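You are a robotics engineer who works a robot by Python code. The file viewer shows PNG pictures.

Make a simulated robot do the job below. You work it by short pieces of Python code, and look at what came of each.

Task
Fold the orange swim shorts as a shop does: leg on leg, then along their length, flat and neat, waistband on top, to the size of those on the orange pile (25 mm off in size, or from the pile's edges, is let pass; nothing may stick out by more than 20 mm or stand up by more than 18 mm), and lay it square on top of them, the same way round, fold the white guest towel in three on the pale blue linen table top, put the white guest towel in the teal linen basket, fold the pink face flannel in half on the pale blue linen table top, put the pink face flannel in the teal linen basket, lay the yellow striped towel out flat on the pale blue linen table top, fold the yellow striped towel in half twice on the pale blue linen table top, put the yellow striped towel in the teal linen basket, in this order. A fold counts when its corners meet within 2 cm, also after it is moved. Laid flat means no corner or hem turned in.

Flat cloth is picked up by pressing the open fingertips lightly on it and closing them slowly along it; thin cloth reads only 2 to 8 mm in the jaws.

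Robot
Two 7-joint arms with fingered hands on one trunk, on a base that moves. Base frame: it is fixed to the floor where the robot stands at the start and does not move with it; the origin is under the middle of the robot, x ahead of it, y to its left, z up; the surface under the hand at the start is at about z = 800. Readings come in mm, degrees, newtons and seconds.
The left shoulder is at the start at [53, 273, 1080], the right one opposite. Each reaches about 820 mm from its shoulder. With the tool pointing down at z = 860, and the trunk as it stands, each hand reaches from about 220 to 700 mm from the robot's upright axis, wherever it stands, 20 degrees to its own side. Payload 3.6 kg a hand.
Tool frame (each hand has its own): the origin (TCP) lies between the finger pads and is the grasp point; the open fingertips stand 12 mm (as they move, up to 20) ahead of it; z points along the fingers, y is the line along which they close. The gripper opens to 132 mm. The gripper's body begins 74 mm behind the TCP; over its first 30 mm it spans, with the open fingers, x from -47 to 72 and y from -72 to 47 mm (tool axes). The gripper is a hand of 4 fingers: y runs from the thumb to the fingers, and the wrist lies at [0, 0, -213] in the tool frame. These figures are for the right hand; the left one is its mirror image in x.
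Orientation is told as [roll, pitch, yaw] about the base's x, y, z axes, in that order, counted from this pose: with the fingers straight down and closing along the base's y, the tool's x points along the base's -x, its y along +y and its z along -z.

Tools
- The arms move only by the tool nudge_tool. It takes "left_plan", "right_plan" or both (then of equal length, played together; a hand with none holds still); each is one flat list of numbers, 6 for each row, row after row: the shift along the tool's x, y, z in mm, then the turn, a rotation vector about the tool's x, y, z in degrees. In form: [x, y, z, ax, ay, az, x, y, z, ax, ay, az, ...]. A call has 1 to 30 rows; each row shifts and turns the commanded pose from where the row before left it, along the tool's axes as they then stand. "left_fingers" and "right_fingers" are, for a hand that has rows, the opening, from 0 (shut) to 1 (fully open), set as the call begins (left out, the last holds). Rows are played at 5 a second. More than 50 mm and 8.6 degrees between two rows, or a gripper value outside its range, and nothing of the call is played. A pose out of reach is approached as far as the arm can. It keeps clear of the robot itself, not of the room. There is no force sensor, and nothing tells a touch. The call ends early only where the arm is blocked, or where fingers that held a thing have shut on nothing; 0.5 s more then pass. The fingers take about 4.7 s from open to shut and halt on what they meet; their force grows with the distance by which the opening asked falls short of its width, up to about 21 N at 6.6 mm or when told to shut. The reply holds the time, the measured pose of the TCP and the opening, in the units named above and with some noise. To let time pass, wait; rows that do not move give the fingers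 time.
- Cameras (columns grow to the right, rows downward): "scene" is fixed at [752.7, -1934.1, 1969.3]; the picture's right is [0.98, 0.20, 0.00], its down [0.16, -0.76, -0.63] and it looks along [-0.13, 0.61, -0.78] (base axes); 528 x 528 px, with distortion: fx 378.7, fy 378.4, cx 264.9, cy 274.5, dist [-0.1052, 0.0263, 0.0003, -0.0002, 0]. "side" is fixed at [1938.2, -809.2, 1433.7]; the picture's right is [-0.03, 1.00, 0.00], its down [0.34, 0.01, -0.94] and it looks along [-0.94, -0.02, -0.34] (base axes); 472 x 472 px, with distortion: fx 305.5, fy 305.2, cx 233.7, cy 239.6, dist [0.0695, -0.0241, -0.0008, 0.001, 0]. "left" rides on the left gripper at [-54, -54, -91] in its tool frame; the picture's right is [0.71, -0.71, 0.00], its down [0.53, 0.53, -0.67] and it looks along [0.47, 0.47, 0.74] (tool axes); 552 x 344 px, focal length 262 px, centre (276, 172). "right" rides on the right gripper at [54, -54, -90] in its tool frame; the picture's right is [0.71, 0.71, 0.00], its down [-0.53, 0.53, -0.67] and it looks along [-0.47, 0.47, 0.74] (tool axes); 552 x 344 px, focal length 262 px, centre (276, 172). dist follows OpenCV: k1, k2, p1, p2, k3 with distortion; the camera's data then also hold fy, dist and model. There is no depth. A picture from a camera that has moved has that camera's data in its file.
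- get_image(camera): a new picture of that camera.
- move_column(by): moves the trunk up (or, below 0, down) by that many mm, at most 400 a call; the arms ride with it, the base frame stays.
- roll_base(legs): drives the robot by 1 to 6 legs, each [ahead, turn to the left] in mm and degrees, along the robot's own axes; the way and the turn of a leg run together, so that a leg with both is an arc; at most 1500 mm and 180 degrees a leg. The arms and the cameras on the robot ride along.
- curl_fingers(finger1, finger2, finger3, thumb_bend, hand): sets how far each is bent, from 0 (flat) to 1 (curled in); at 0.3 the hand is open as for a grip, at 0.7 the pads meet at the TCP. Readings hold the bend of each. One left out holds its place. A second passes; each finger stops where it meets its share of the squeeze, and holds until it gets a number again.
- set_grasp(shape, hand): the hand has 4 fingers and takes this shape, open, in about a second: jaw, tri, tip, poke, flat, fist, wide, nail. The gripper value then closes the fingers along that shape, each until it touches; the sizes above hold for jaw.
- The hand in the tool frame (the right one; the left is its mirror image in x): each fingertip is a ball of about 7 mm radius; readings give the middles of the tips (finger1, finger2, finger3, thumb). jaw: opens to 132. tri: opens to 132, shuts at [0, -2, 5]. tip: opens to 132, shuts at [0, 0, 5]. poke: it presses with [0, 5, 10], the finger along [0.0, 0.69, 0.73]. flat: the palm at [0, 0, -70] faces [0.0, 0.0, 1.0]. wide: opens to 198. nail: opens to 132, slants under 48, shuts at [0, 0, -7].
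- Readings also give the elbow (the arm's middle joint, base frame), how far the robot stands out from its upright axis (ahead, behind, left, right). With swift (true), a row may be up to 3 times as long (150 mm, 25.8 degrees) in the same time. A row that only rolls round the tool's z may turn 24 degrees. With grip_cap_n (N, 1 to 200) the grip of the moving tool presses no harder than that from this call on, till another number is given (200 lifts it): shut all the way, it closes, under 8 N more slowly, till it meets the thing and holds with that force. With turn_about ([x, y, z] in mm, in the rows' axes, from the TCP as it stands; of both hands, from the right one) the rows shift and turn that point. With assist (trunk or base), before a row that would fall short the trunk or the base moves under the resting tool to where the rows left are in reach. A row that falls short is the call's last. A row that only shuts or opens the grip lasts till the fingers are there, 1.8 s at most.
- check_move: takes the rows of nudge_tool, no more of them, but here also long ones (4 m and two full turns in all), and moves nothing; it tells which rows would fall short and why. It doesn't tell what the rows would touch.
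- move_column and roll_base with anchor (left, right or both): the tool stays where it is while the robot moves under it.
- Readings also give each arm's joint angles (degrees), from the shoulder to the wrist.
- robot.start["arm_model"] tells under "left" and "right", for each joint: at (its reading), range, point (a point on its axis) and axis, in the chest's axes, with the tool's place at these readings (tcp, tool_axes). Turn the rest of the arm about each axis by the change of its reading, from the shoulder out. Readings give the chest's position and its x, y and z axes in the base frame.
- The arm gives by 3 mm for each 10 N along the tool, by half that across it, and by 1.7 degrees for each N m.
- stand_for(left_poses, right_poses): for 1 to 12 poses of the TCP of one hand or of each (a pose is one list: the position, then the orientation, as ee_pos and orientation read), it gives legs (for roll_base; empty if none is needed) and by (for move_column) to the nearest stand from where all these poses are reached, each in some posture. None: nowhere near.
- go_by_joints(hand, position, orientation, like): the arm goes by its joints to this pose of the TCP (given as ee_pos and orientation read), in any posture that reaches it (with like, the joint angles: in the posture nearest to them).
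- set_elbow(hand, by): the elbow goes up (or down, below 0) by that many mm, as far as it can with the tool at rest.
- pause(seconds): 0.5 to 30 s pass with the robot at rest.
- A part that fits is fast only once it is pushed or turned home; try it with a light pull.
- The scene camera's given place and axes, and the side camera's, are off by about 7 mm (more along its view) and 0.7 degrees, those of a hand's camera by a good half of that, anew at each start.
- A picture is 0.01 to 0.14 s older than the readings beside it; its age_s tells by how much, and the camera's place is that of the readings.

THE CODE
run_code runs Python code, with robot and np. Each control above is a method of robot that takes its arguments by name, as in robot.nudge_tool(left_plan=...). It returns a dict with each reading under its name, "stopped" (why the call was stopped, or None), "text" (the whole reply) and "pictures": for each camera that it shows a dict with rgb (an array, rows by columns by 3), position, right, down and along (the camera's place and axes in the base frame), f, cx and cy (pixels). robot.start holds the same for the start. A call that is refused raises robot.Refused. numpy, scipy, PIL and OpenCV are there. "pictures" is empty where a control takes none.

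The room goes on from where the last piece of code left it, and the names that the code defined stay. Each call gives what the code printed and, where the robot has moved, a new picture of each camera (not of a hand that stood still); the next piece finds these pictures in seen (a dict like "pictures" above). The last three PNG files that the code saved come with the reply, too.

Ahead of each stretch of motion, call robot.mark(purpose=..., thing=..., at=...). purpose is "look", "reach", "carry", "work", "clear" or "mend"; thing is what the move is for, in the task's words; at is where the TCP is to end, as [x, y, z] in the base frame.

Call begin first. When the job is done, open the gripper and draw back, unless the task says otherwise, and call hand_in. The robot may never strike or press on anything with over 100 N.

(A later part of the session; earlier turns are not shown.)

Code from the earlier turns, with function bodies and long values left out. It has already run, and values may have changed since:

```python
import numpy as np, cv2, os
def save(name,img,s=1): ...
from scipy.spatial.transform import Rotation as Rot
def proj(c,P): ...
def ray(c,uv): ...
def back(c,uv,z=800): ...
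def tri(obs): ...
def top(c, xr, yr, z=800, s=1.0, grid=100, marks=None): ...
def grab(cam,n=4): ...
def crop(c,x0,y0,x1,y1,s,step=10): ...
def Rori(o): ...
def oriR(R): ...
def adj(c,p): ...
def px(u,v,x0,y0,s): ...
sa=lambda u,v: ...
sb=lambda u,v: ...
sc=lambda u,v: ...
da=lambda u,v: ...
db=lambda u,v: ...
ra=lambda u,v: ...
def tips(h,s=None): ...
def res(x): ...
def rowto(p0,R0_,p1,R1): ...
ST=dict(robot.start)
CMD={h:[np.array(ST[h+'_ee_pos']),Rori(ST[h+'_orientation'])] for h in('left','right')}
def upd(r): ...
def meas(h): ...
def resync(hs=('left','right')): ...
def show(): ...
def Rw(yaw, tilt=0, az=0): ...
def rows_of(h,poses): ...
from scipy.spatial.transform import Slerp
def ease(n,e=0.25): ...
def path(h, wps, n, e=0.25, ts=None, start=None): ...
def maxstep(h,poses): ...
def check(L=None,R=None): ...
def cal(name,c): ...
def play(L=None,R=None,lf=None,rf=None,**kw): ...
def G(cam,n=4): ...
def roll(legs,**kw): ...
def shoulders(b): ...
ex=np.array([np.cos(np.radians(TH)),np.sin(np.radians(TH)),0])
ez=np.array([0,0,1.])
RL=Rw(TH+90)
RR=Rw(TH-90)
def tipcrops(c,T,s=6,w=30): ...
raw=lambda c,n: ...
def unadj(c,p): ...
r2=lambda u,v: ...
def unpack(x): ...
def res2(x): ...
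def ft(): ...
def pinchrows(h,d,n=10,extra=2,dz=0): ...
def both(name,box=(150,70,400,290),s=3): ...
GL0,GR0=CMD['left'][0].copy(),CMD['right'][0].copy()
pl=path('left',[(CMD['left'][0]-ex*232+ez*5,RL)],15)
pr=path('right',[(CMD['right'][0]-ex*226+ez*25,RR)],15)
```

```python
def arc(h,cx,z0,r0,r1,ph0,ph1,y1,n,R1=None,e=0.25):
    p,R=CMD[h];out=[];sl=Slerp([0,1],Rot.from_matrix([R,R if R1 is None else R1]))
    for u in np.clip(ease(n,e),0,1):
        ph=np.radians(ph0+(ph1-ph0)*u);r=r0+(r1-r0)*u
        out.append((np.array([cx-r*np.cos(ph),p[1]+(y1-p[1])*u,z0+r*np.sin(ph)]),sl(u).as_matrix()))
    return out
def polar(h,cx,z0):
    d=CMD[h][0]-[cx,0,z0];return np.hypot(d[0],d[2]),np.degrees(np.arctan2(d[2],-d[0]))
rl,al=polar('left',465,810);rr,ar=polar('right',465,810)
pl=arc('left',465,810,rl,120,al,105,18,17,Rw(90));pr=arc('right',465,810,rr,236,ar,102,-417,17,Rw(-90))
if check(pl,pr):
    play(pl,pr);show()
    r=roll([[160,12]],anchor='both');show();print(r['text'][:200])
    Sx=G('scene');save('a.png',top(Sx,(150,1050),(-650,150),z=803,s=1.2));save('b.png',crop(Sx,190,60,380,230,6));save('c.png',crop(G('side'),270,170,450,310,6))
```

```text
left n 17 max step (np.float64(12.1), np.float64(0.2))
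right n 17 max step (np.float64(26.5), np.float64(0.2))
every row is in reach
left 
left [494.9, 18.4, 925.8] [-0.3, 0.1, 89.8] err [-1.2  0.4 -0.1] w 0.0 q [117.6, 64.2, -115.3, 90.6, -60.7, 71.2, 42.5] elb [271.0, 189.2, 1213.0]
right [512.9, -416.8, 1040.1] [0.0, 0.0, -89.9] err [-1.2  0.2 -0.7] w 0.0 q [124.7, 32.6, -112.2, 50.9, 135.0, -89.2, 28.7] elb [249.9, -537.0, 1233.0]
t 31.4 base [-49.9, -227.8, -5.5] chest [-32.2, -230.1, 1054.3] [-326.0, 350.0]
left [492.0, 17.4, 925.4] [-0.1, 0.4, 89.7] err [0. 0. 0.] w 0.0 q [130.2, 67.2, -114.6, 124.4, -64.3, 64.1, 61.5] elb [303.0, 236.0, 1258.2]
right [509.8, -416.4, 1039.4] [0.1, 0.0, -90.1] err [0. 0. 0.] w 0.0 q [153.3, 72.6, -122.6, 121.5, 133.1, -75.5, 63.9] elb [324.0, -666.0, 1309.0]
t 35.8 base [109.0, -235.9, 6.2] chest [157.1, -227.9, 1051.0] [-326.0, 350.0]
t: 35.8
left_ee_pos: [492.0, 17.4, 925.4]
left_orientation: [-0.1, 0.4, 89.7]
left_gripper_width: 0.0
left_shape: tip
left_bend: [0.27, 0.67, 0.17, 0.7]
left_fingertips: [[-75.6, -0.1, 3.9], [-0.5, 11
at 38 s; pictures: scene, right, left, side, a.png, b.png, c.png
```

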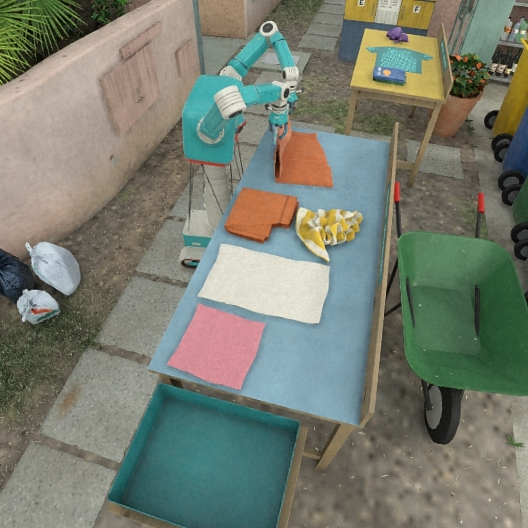

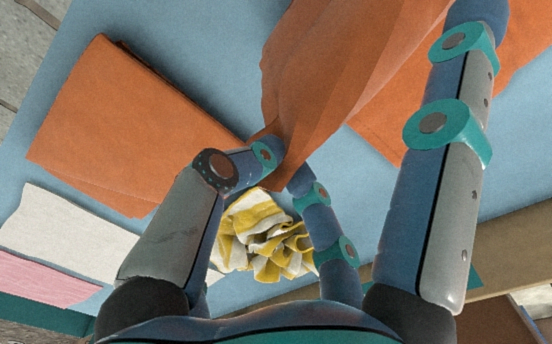

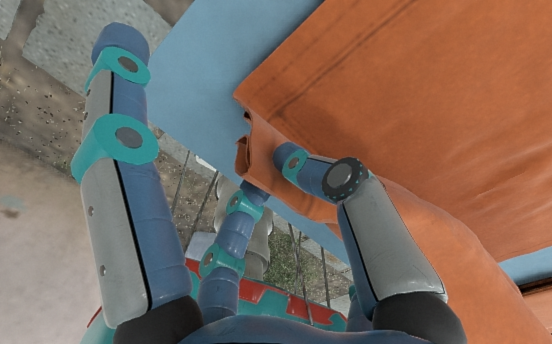

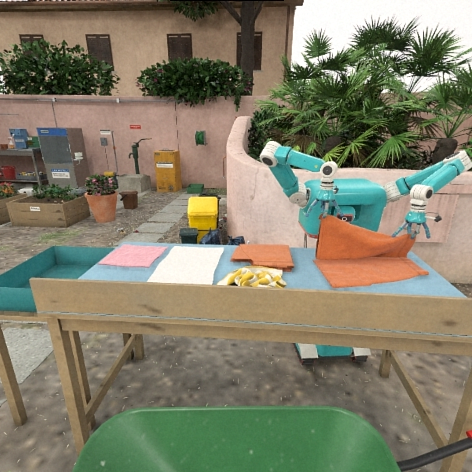

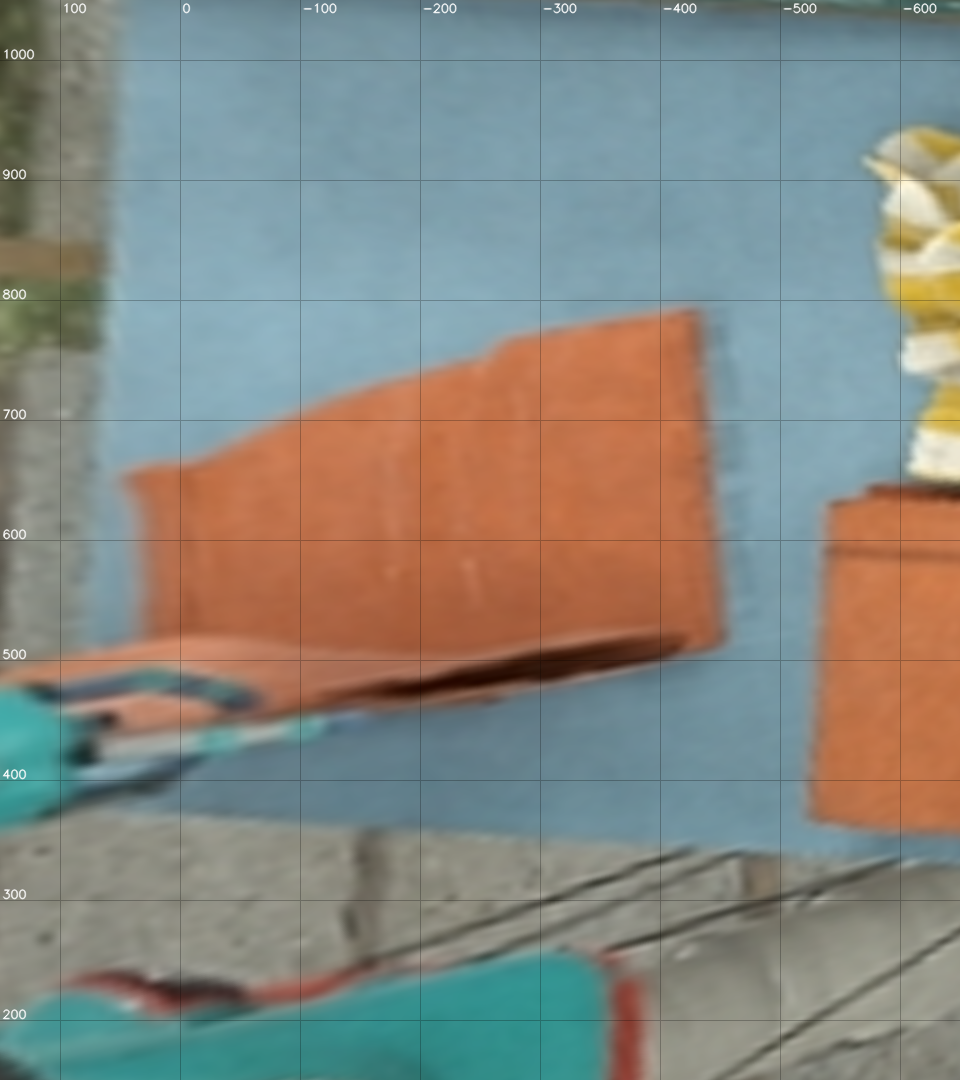

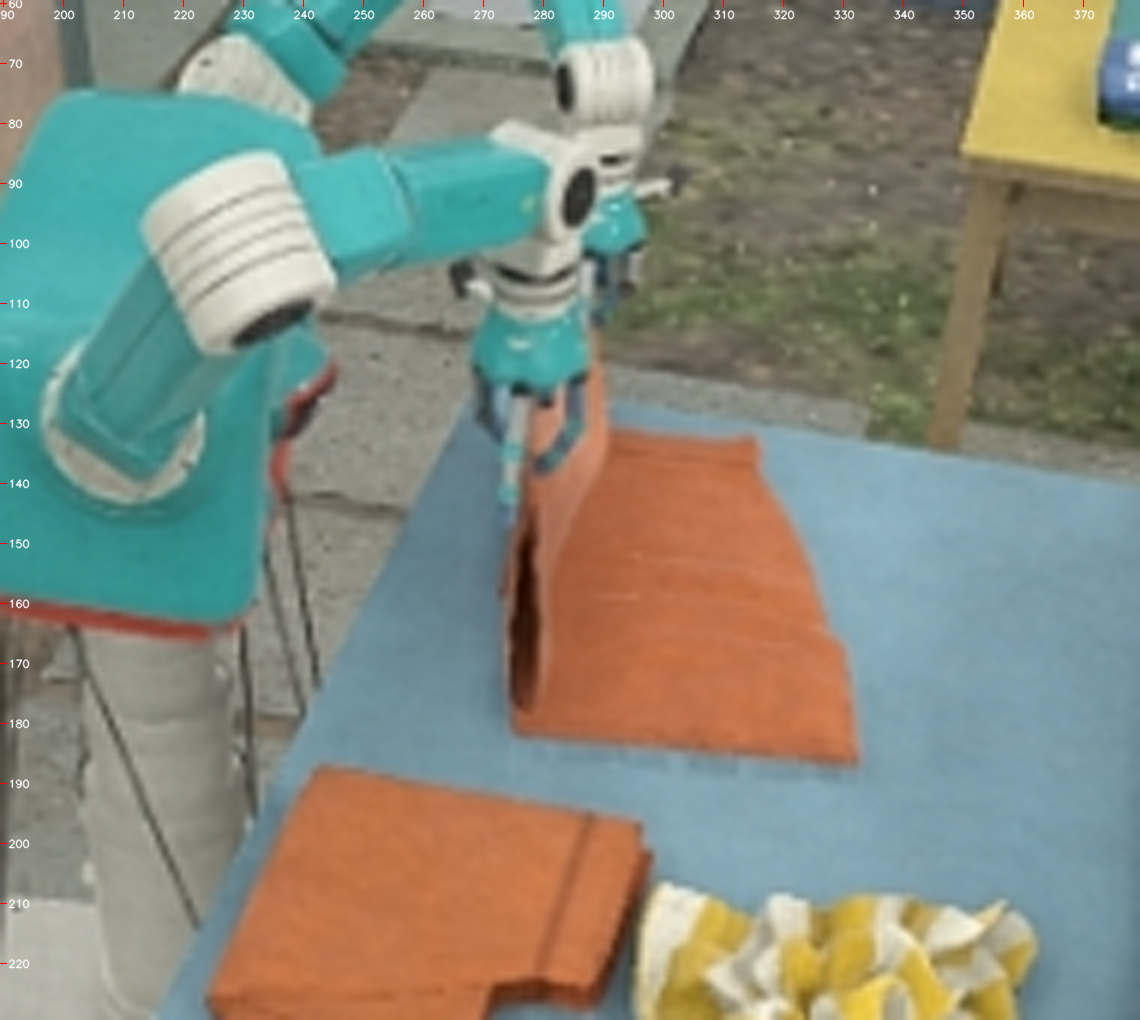

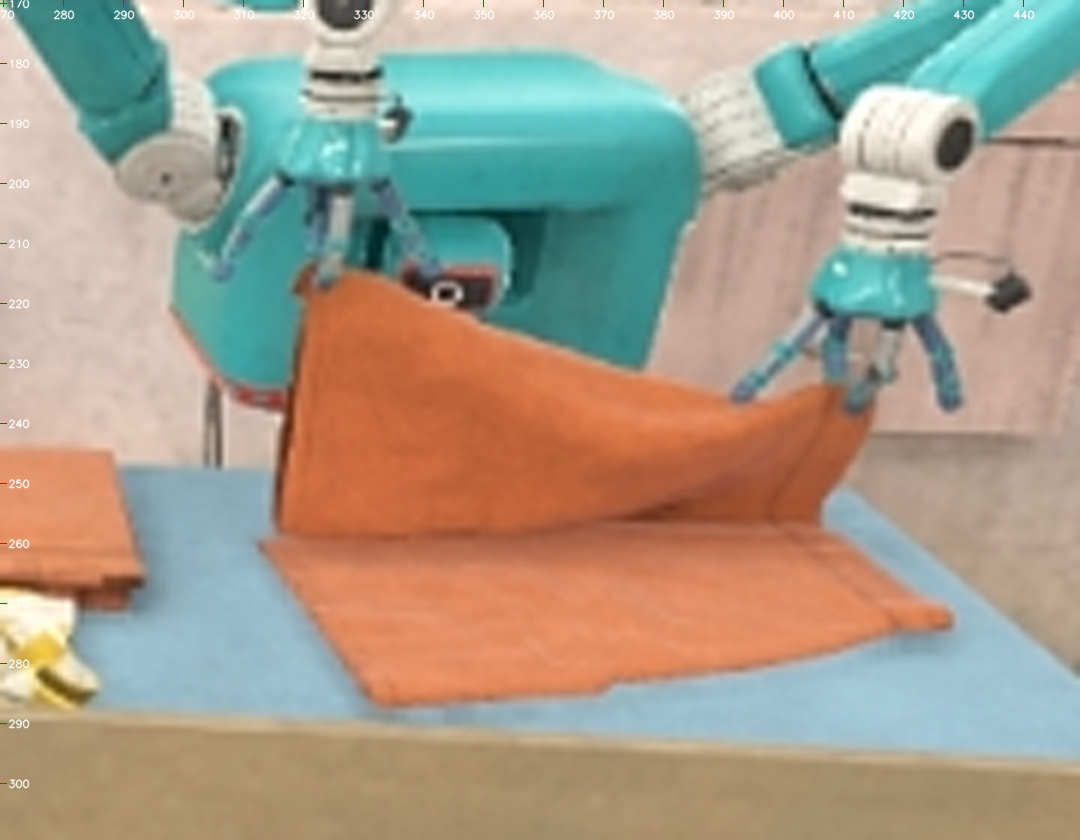

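```python
rl,al=polar('left',465,812);rr,ar=polar('right',465,812)
pl=arc('left',465,812,rl,128,al,174,21,16,Rw(90,20,180));pr=arc('right',465,812,rr,250,ar,177,-418,16,Rw(-90,15,180))
if check(pl,pr):
    play(pl,pr);show();ft()
    Sx=G('scene');save('a.png',top(Sx,(350,950),(-650,150),z=806,s=1.5));both('b.png',(0,0,552,344),2);save('c.png',crop(G('side'),290,200,470,310,7))
```

```text
left n 16 max step (np.float64(11.3), np.float64(1.5))
right n 16 max step (np.float64(23.8), np.float64(1.1))
every row is in reach
left 
left [591.6, 21.8, 823.6] [20.1, 0.0, 89.9] err [-0.7  0.8 -1.8] w 0.0 q [107.1, 44.1, -112.1, 79.5, -51.7, 78.4, 35.8] elb [412.0, 166.0, 1155.1]
right [715.9, -419.9, 823.8] [-15.0, -0.2, -90.2] err [ 1.2 -1.9 -1.3] w 0.0 q [105.0, 41.9, -116.9, 59.8, 133.2, -79.0, 31.0] elb [495.9, -551.9, 1141.0]
t 42.2 base [109.0, -235.9, 6.2] chest [157.3, -227.9, 1050.5] [-326.0, 350.0]
left [[-75.6, -0.1, 3.9], [-0.6, 12.5, 5.8], [84.9, -0.6, 0.4], [-1.2, -4.5, 4.6]] [0.27, 0.66, 0.17, 0.7] tip z [812.9 815.4 816.  810.7]
right [[84.7, 0.2, 0.1], [0.0, 10.2, 5.1], [-74.9, 0.0, 4.5], [-0.6, -4.4, 6.6]] [0.17, 0.68, 0.27, 0.7] tip z [816.4 809.2 812.7 811.6]
at 42 s; pictures: scene, right, left, side, a.png, c.png
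```

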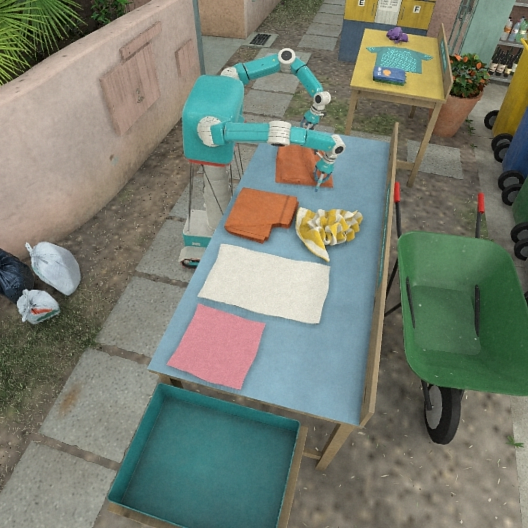

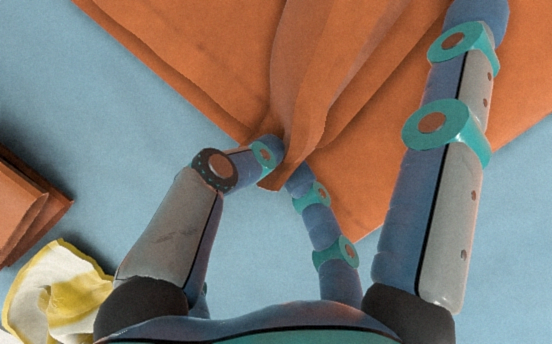

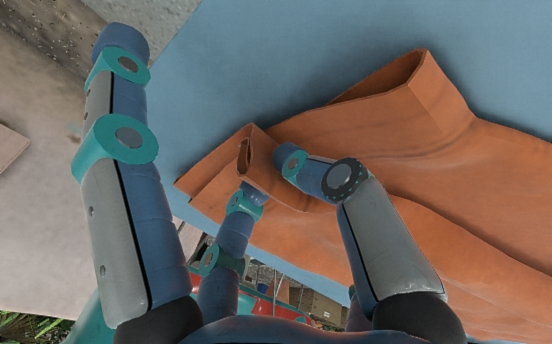

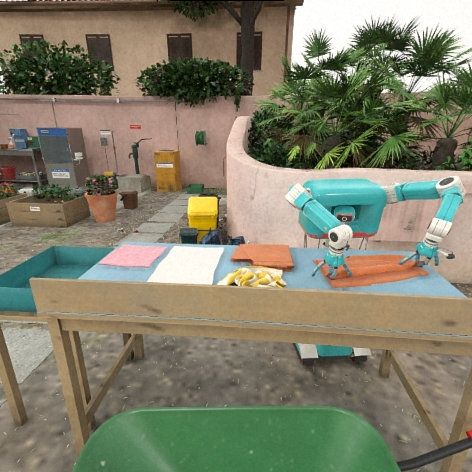

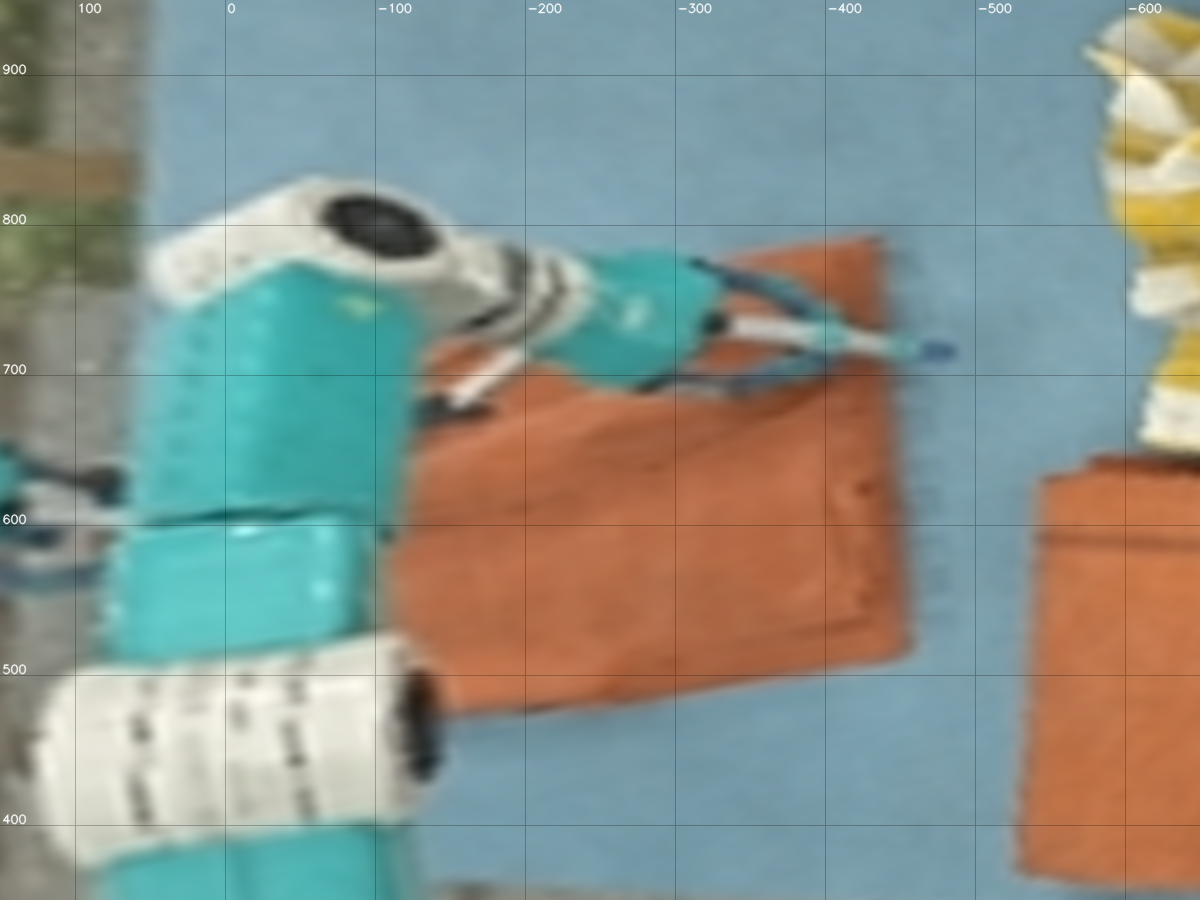

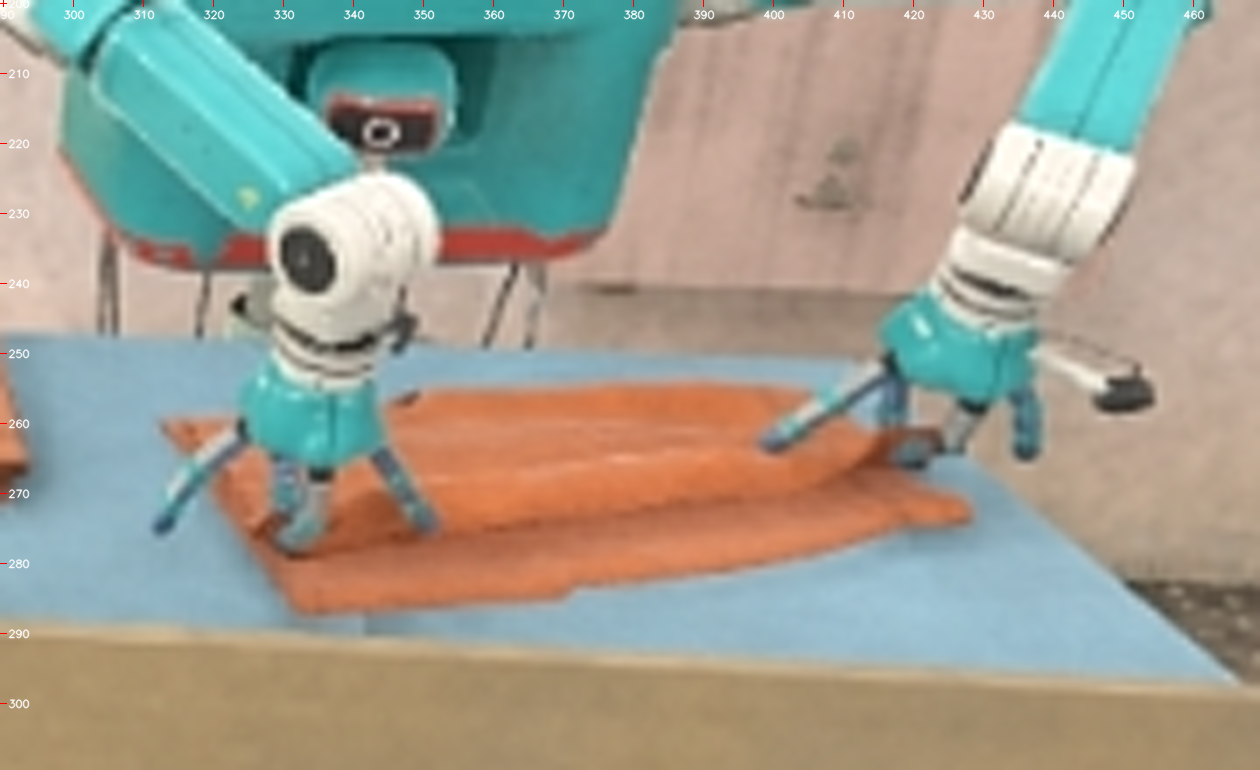

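```python
Lc=G('left');Rc=G('right')
save('a.png',crop(Lc,100,0,552,344,3,20));save('b.png',crop(Rc,0,0,552,344,2.5,20))
save('c.png',np.hstack([top(Lc,(420,720),(-200,120),z=806,s=2,grid=50),top(Rc,(520,820),(-560,-240),z=806,s=2,grid=50)]))
```

```text
at 42 s; pictures: a.png, b.png, c.png
```

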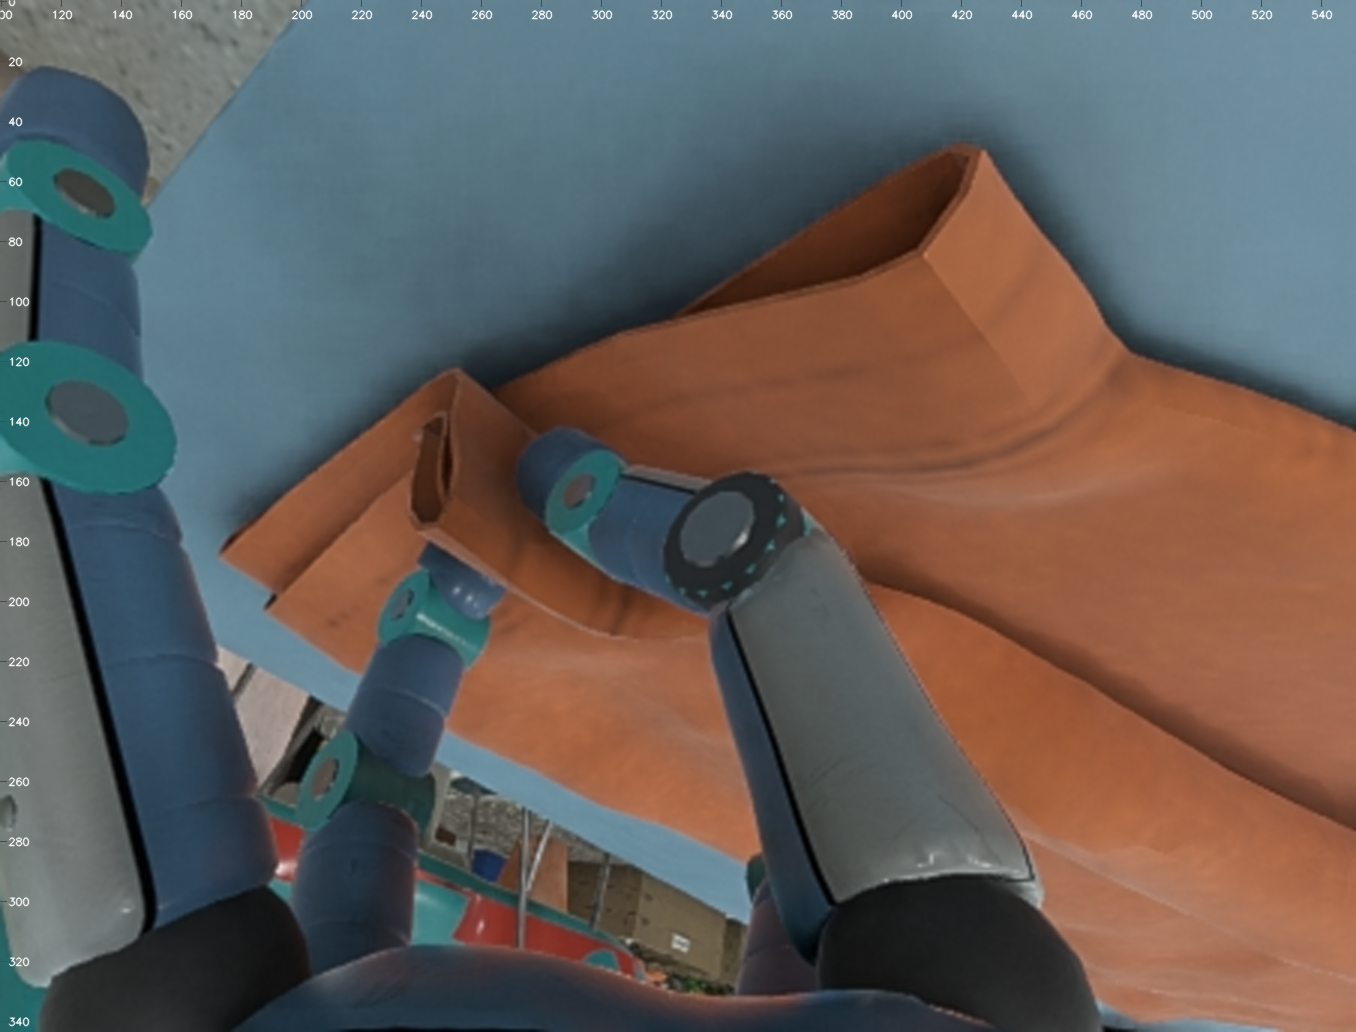

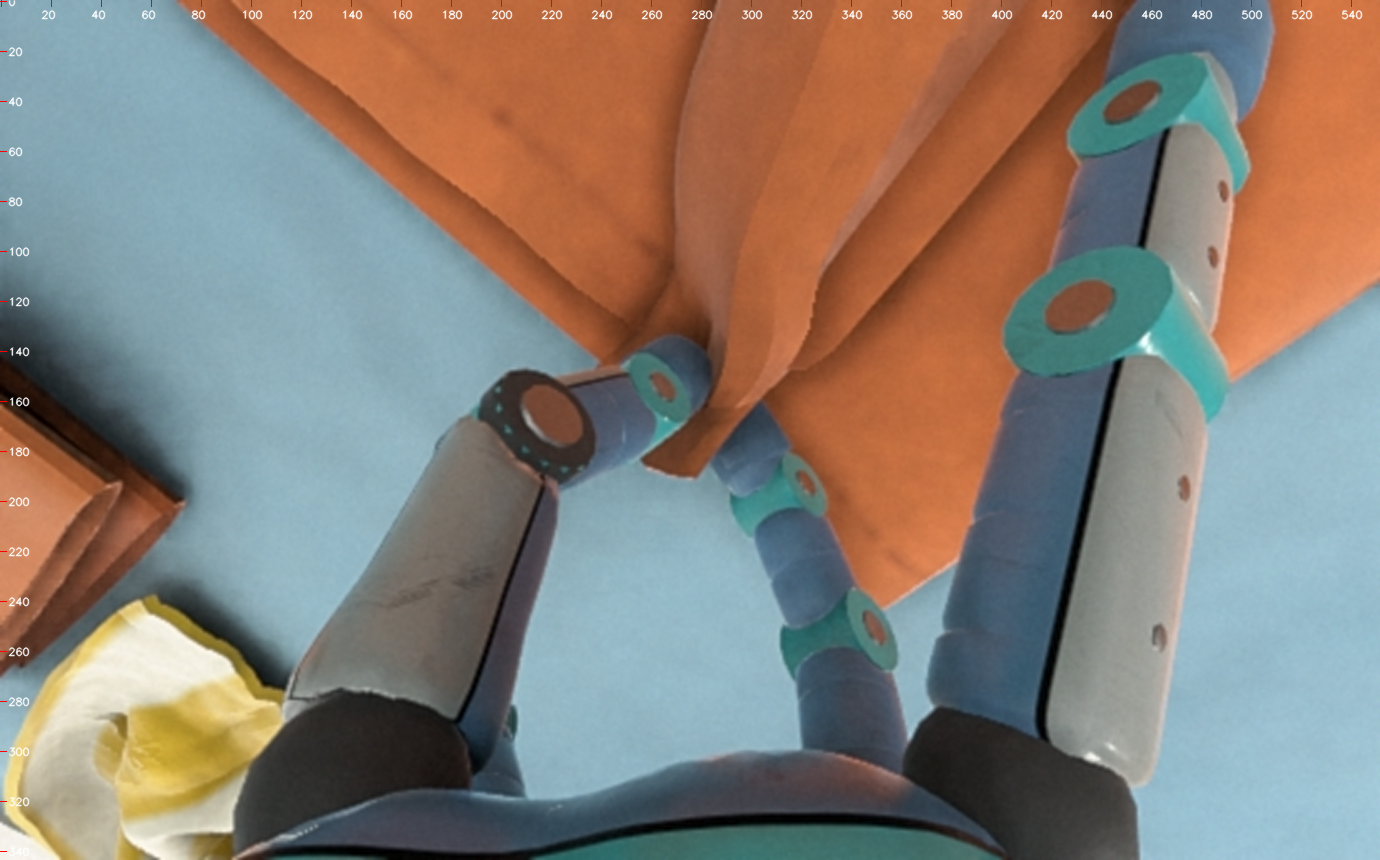

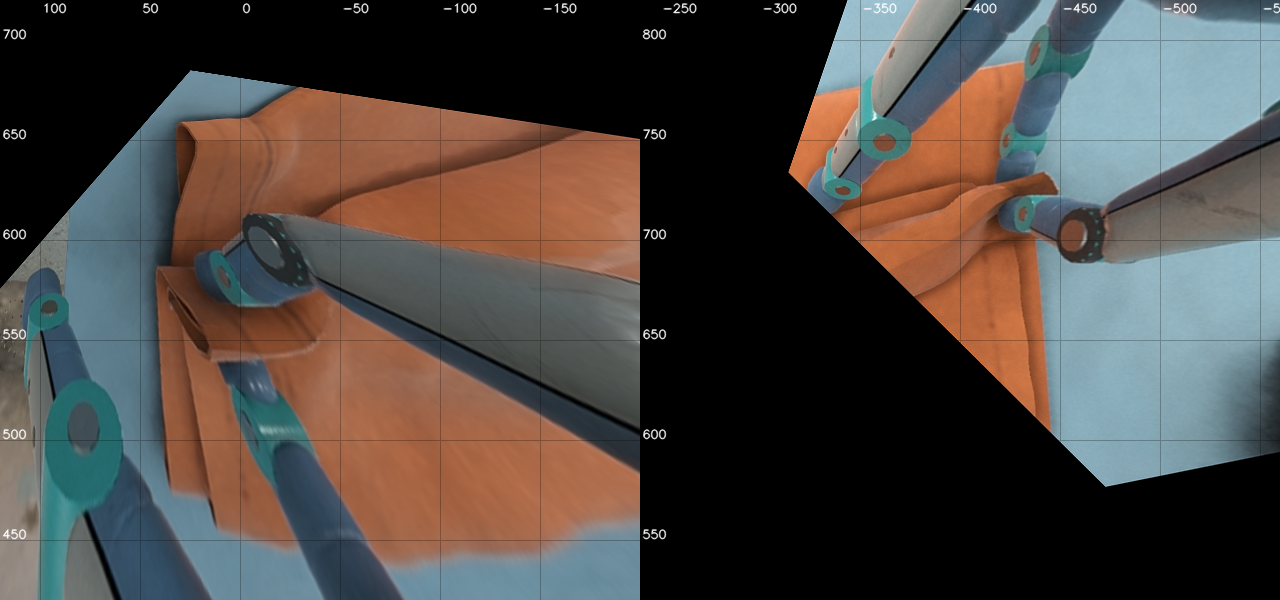

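```python
def sweep(h,tipidx,sgn,d,zc,yaw,t0,t1,az,g0,g1,n,hold=2,T0=None):
    # move one fingertip by d while the hand opens from g0 to g1 and leans from t0 to t1 (toward az)
    T=tips(h,ST)[tipidx] if T0 is None else T0;out=[]
    for i in range(n):
        u=max(0,(i+1-hold)/(n-hold));g=min(g1,g0+28*0.2*(i+0.5));R=Rw(yaw,t0+(t1-t0)*(i+1)/n,az)
        P=T+np.asarray(d)*u;P[2]=T[2]+(zc-T[2])*min(1,(i+1)/3)
        out.append((P-R@np.array([0,sgn*(7+g/2),5]),R))
    return out
pl=sweep('left',1,1,[32,0,0],819,90,-20,0,0,0,34,7);pr=sweep('right',3,-1,[32,0,0],819,-90,-15,0,0,0,34,7)
if check(pl,pr):
    play(pl,pr,lf=34/132,rf=34/132);show();ft()
    Lc=G('left');Rc=G('right')
    save('a.png',crop(Lc,0,0,552,344,2.2,20));save('b.png',crop(Rc,0,0,552,344,2.2,20));save('c.png',crop(G('side'),290,200,470,310,7))
```

```text
left n 7 max step (np.float64(9.1), np.float64(2.9))
right n 7 max step (np.float64(9.1), np.float64(2.1))
every row is in reach
left 
left [633.0, 23.4, 823.2] [0.2, -0.2, 90.0] err [-0.9  1.  -0.8] w 34.9 q [110.6, 48.1, -114.7, 89.4, -65.6, 60.0, 45.0] elb [397.0, 180.1, 1180.0]
right [766.2, -422.2, 823.6] [-0.3, -0.1, -89.8] err [ 0.3 -1.7 -0.4] w 34.2 q [106.4, 42.3, -119.2, 61.3, 126.9, -65.4, 32.9] elb [493.1, -553.1, 1152.0]
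t 45.0 base [109.0, -235.9, 6.2] chest [157.0, -228.0, 1054.4] [-326.0, 350.0]
left [[-90.0, -0.1, -4.2], [0.1, 23.5, 5.1], [90.2, 0.1, -4.3], [0.0, -24.3, 4.7]] [0.11, 0.6, 0.11, 0.6] tip z [820.7 811.2 820.2 811.4]
right [[95.6, 0.1, -9.3], [0.3, 23.6, 4.9], [-95.6, -0.1, -8.2], [-0.3, -24.2, 4.9]] [0.05, 0.6, 0.06, 0.59] tip z [825.7 811.6 825.  811.8]
at 45 s; pictures: scene, right, left, side, a.png, b.png, c.png
```

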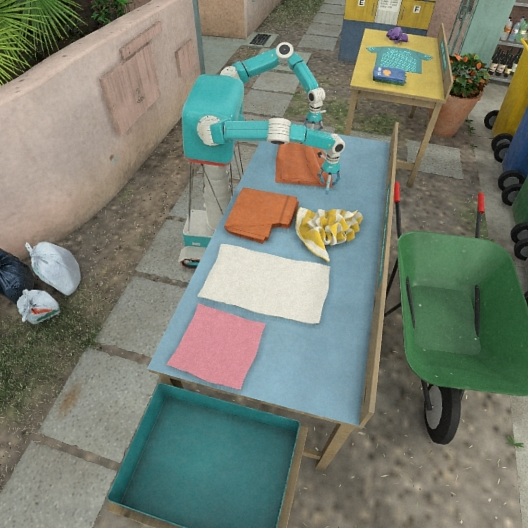

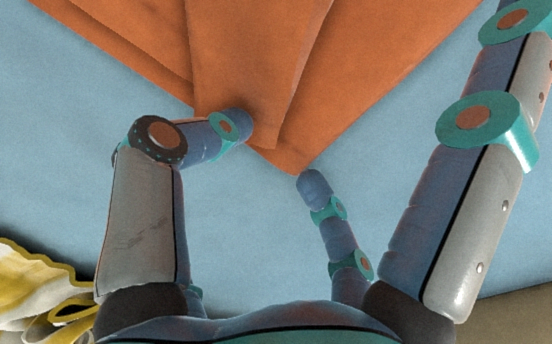

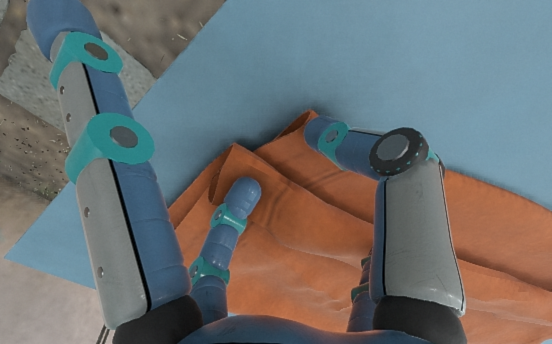

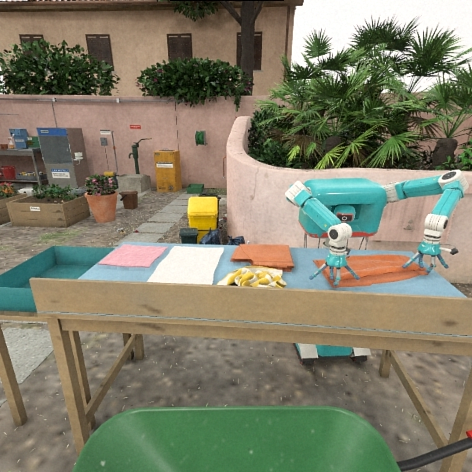

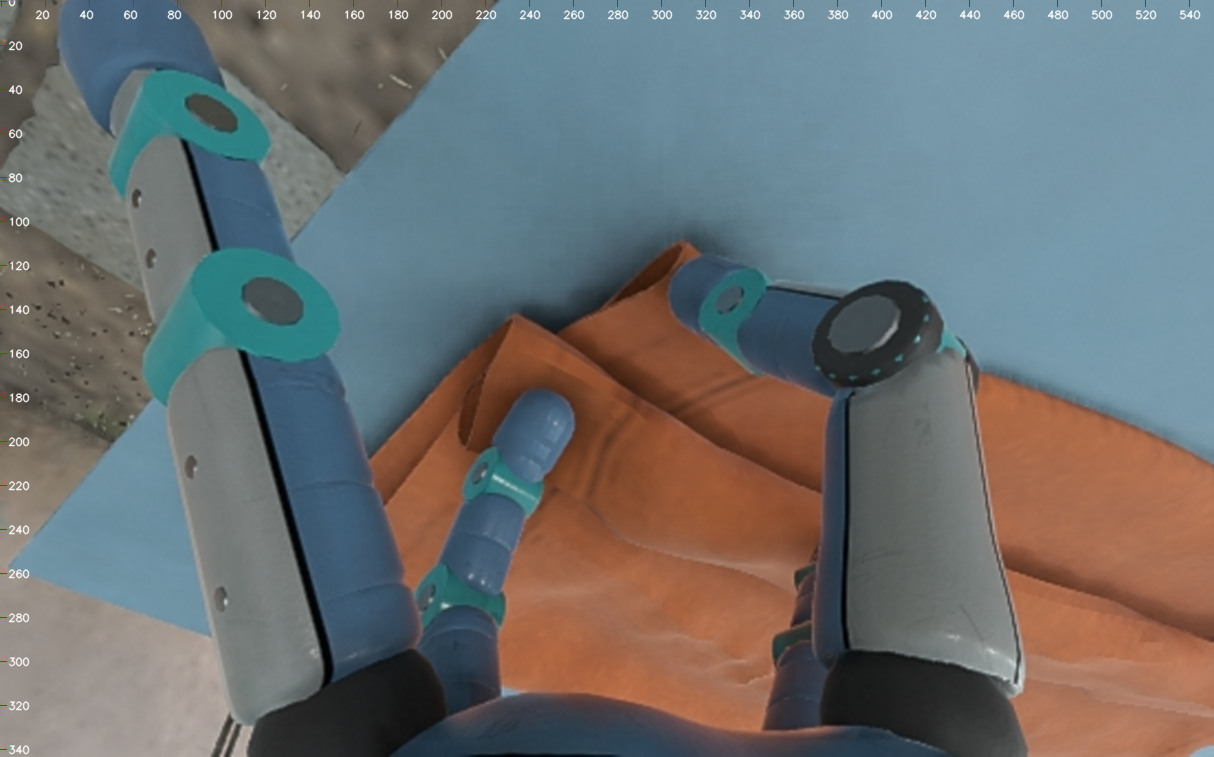

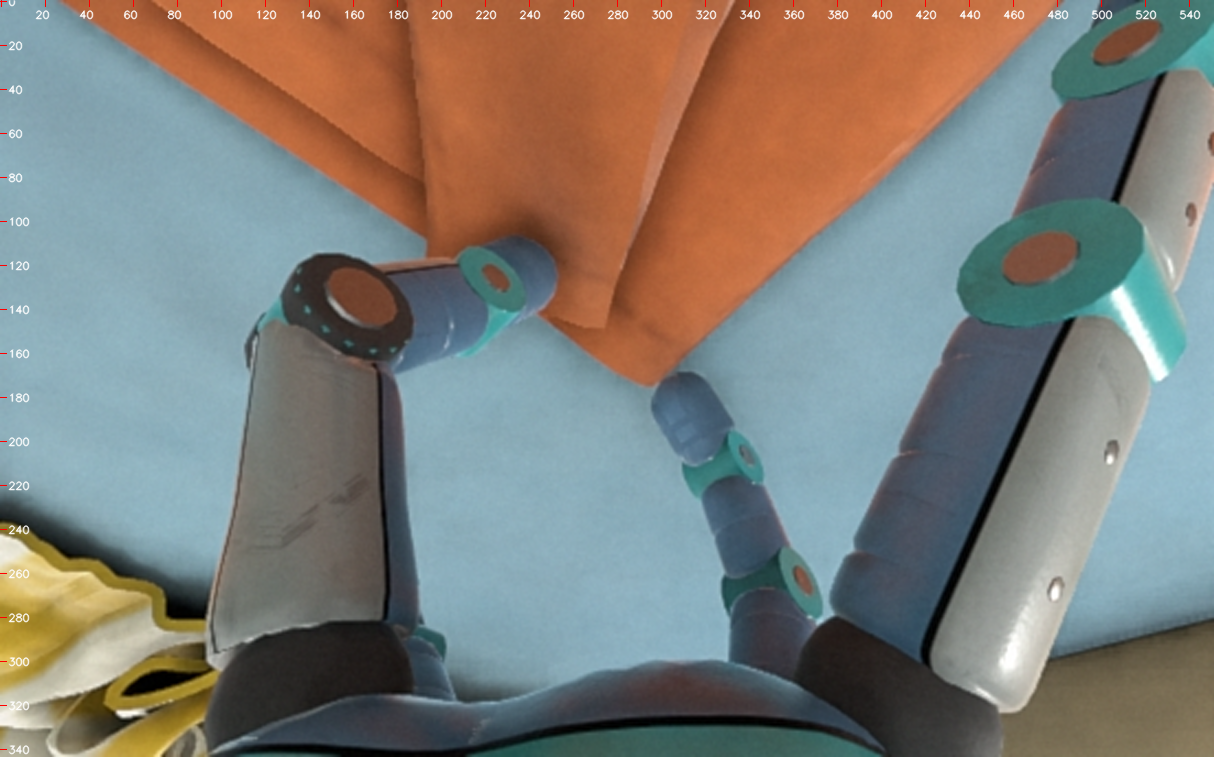

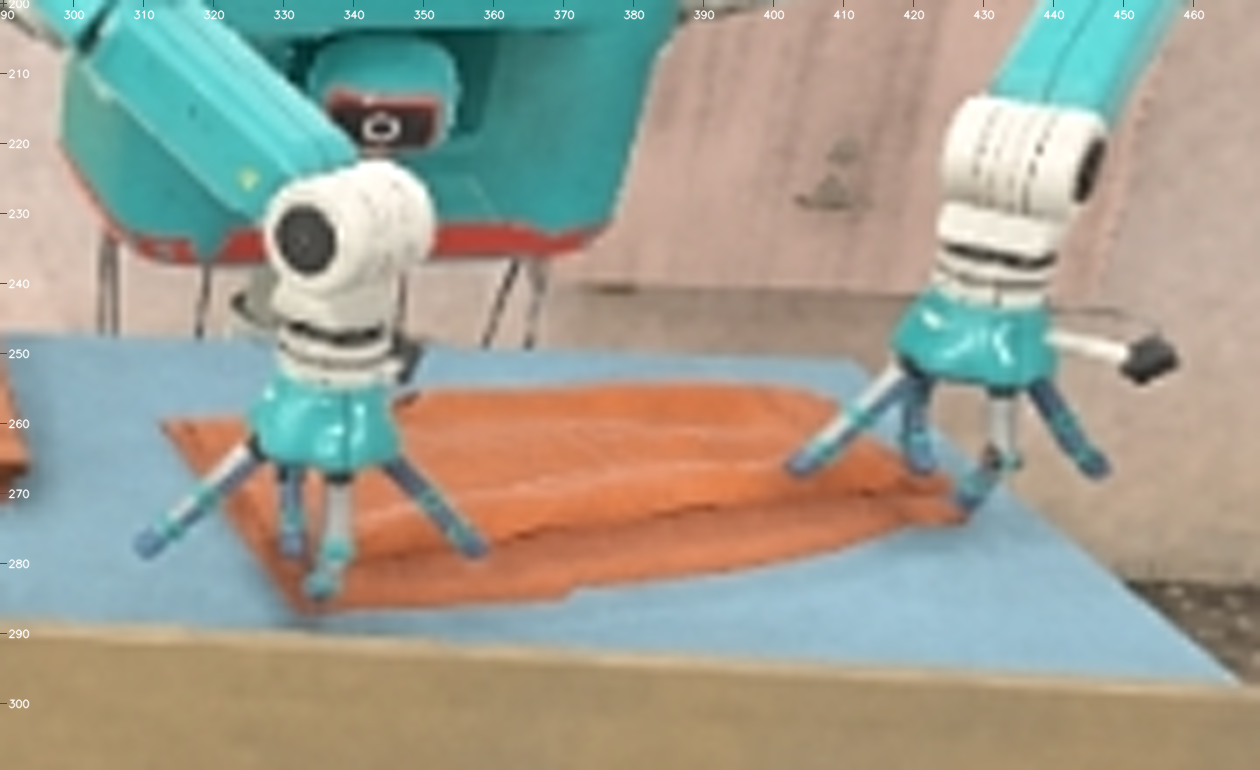

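```python
robot.mark(purpose='mend',thing='orange swim shorts',at=[660,-330,870])
pl=path('left',[([630,15,865],None),([575,-70,880],Rw(102))],8);pr=path('right',[([760,-415,865],None),([665,-335,880],Rw(-78))],8)
if check(pl,pr):
    play(pl,pr);show()
    Lc=G('left');Rc=G('right');Sx=G('scene')
    save('a.png',np.vstack([crop(Lc,0,0,552,344,2,20),crop(Rc,0,0,552,344,2,20)]));save('c.png',crop(G('side'),290,200,470,310,7))
    save('b.png',np.hstack([top(Lc,(420,820),(-330,70),z=810,s=2,grid=50),top(Rc,(420,820),(-500,-100),z=810,s=2,grid=50)]))
```

```text
left n 8 max step (np.float64(28.0), np.float64(2.4))
right n 8 max step (np.float64(33.2), np.float64(2.3))
every row is in reach
left 
left [573.1, -69.5, 878.9] [0.1, -0.1, 102.0] err [-1.9  0.5 -1.1] w 34.8 q [124.4, 43.0, -115.0, 102.0, -59.7, 58.7, 72.2] elb [386.0, 132.9, 1238.0]
right [663.4, -336.2, 879.2] [0.0, -0.1, -77.8] err [-1.6 -1.2 -0.8] w 34.2 q [122.7, 44.4, -120.6, 90.1, 125.8, -60.3, 44.3] elb [462.0, -543.0, 1228.9]
t 47.2 base [109.0, -235.9, 6.2] chest [157.1, -228.0, 1050.9] [-326.0, 350.0]
at 47 s; pictures: scene, right, left, side, a.png, c.png, b.png
```

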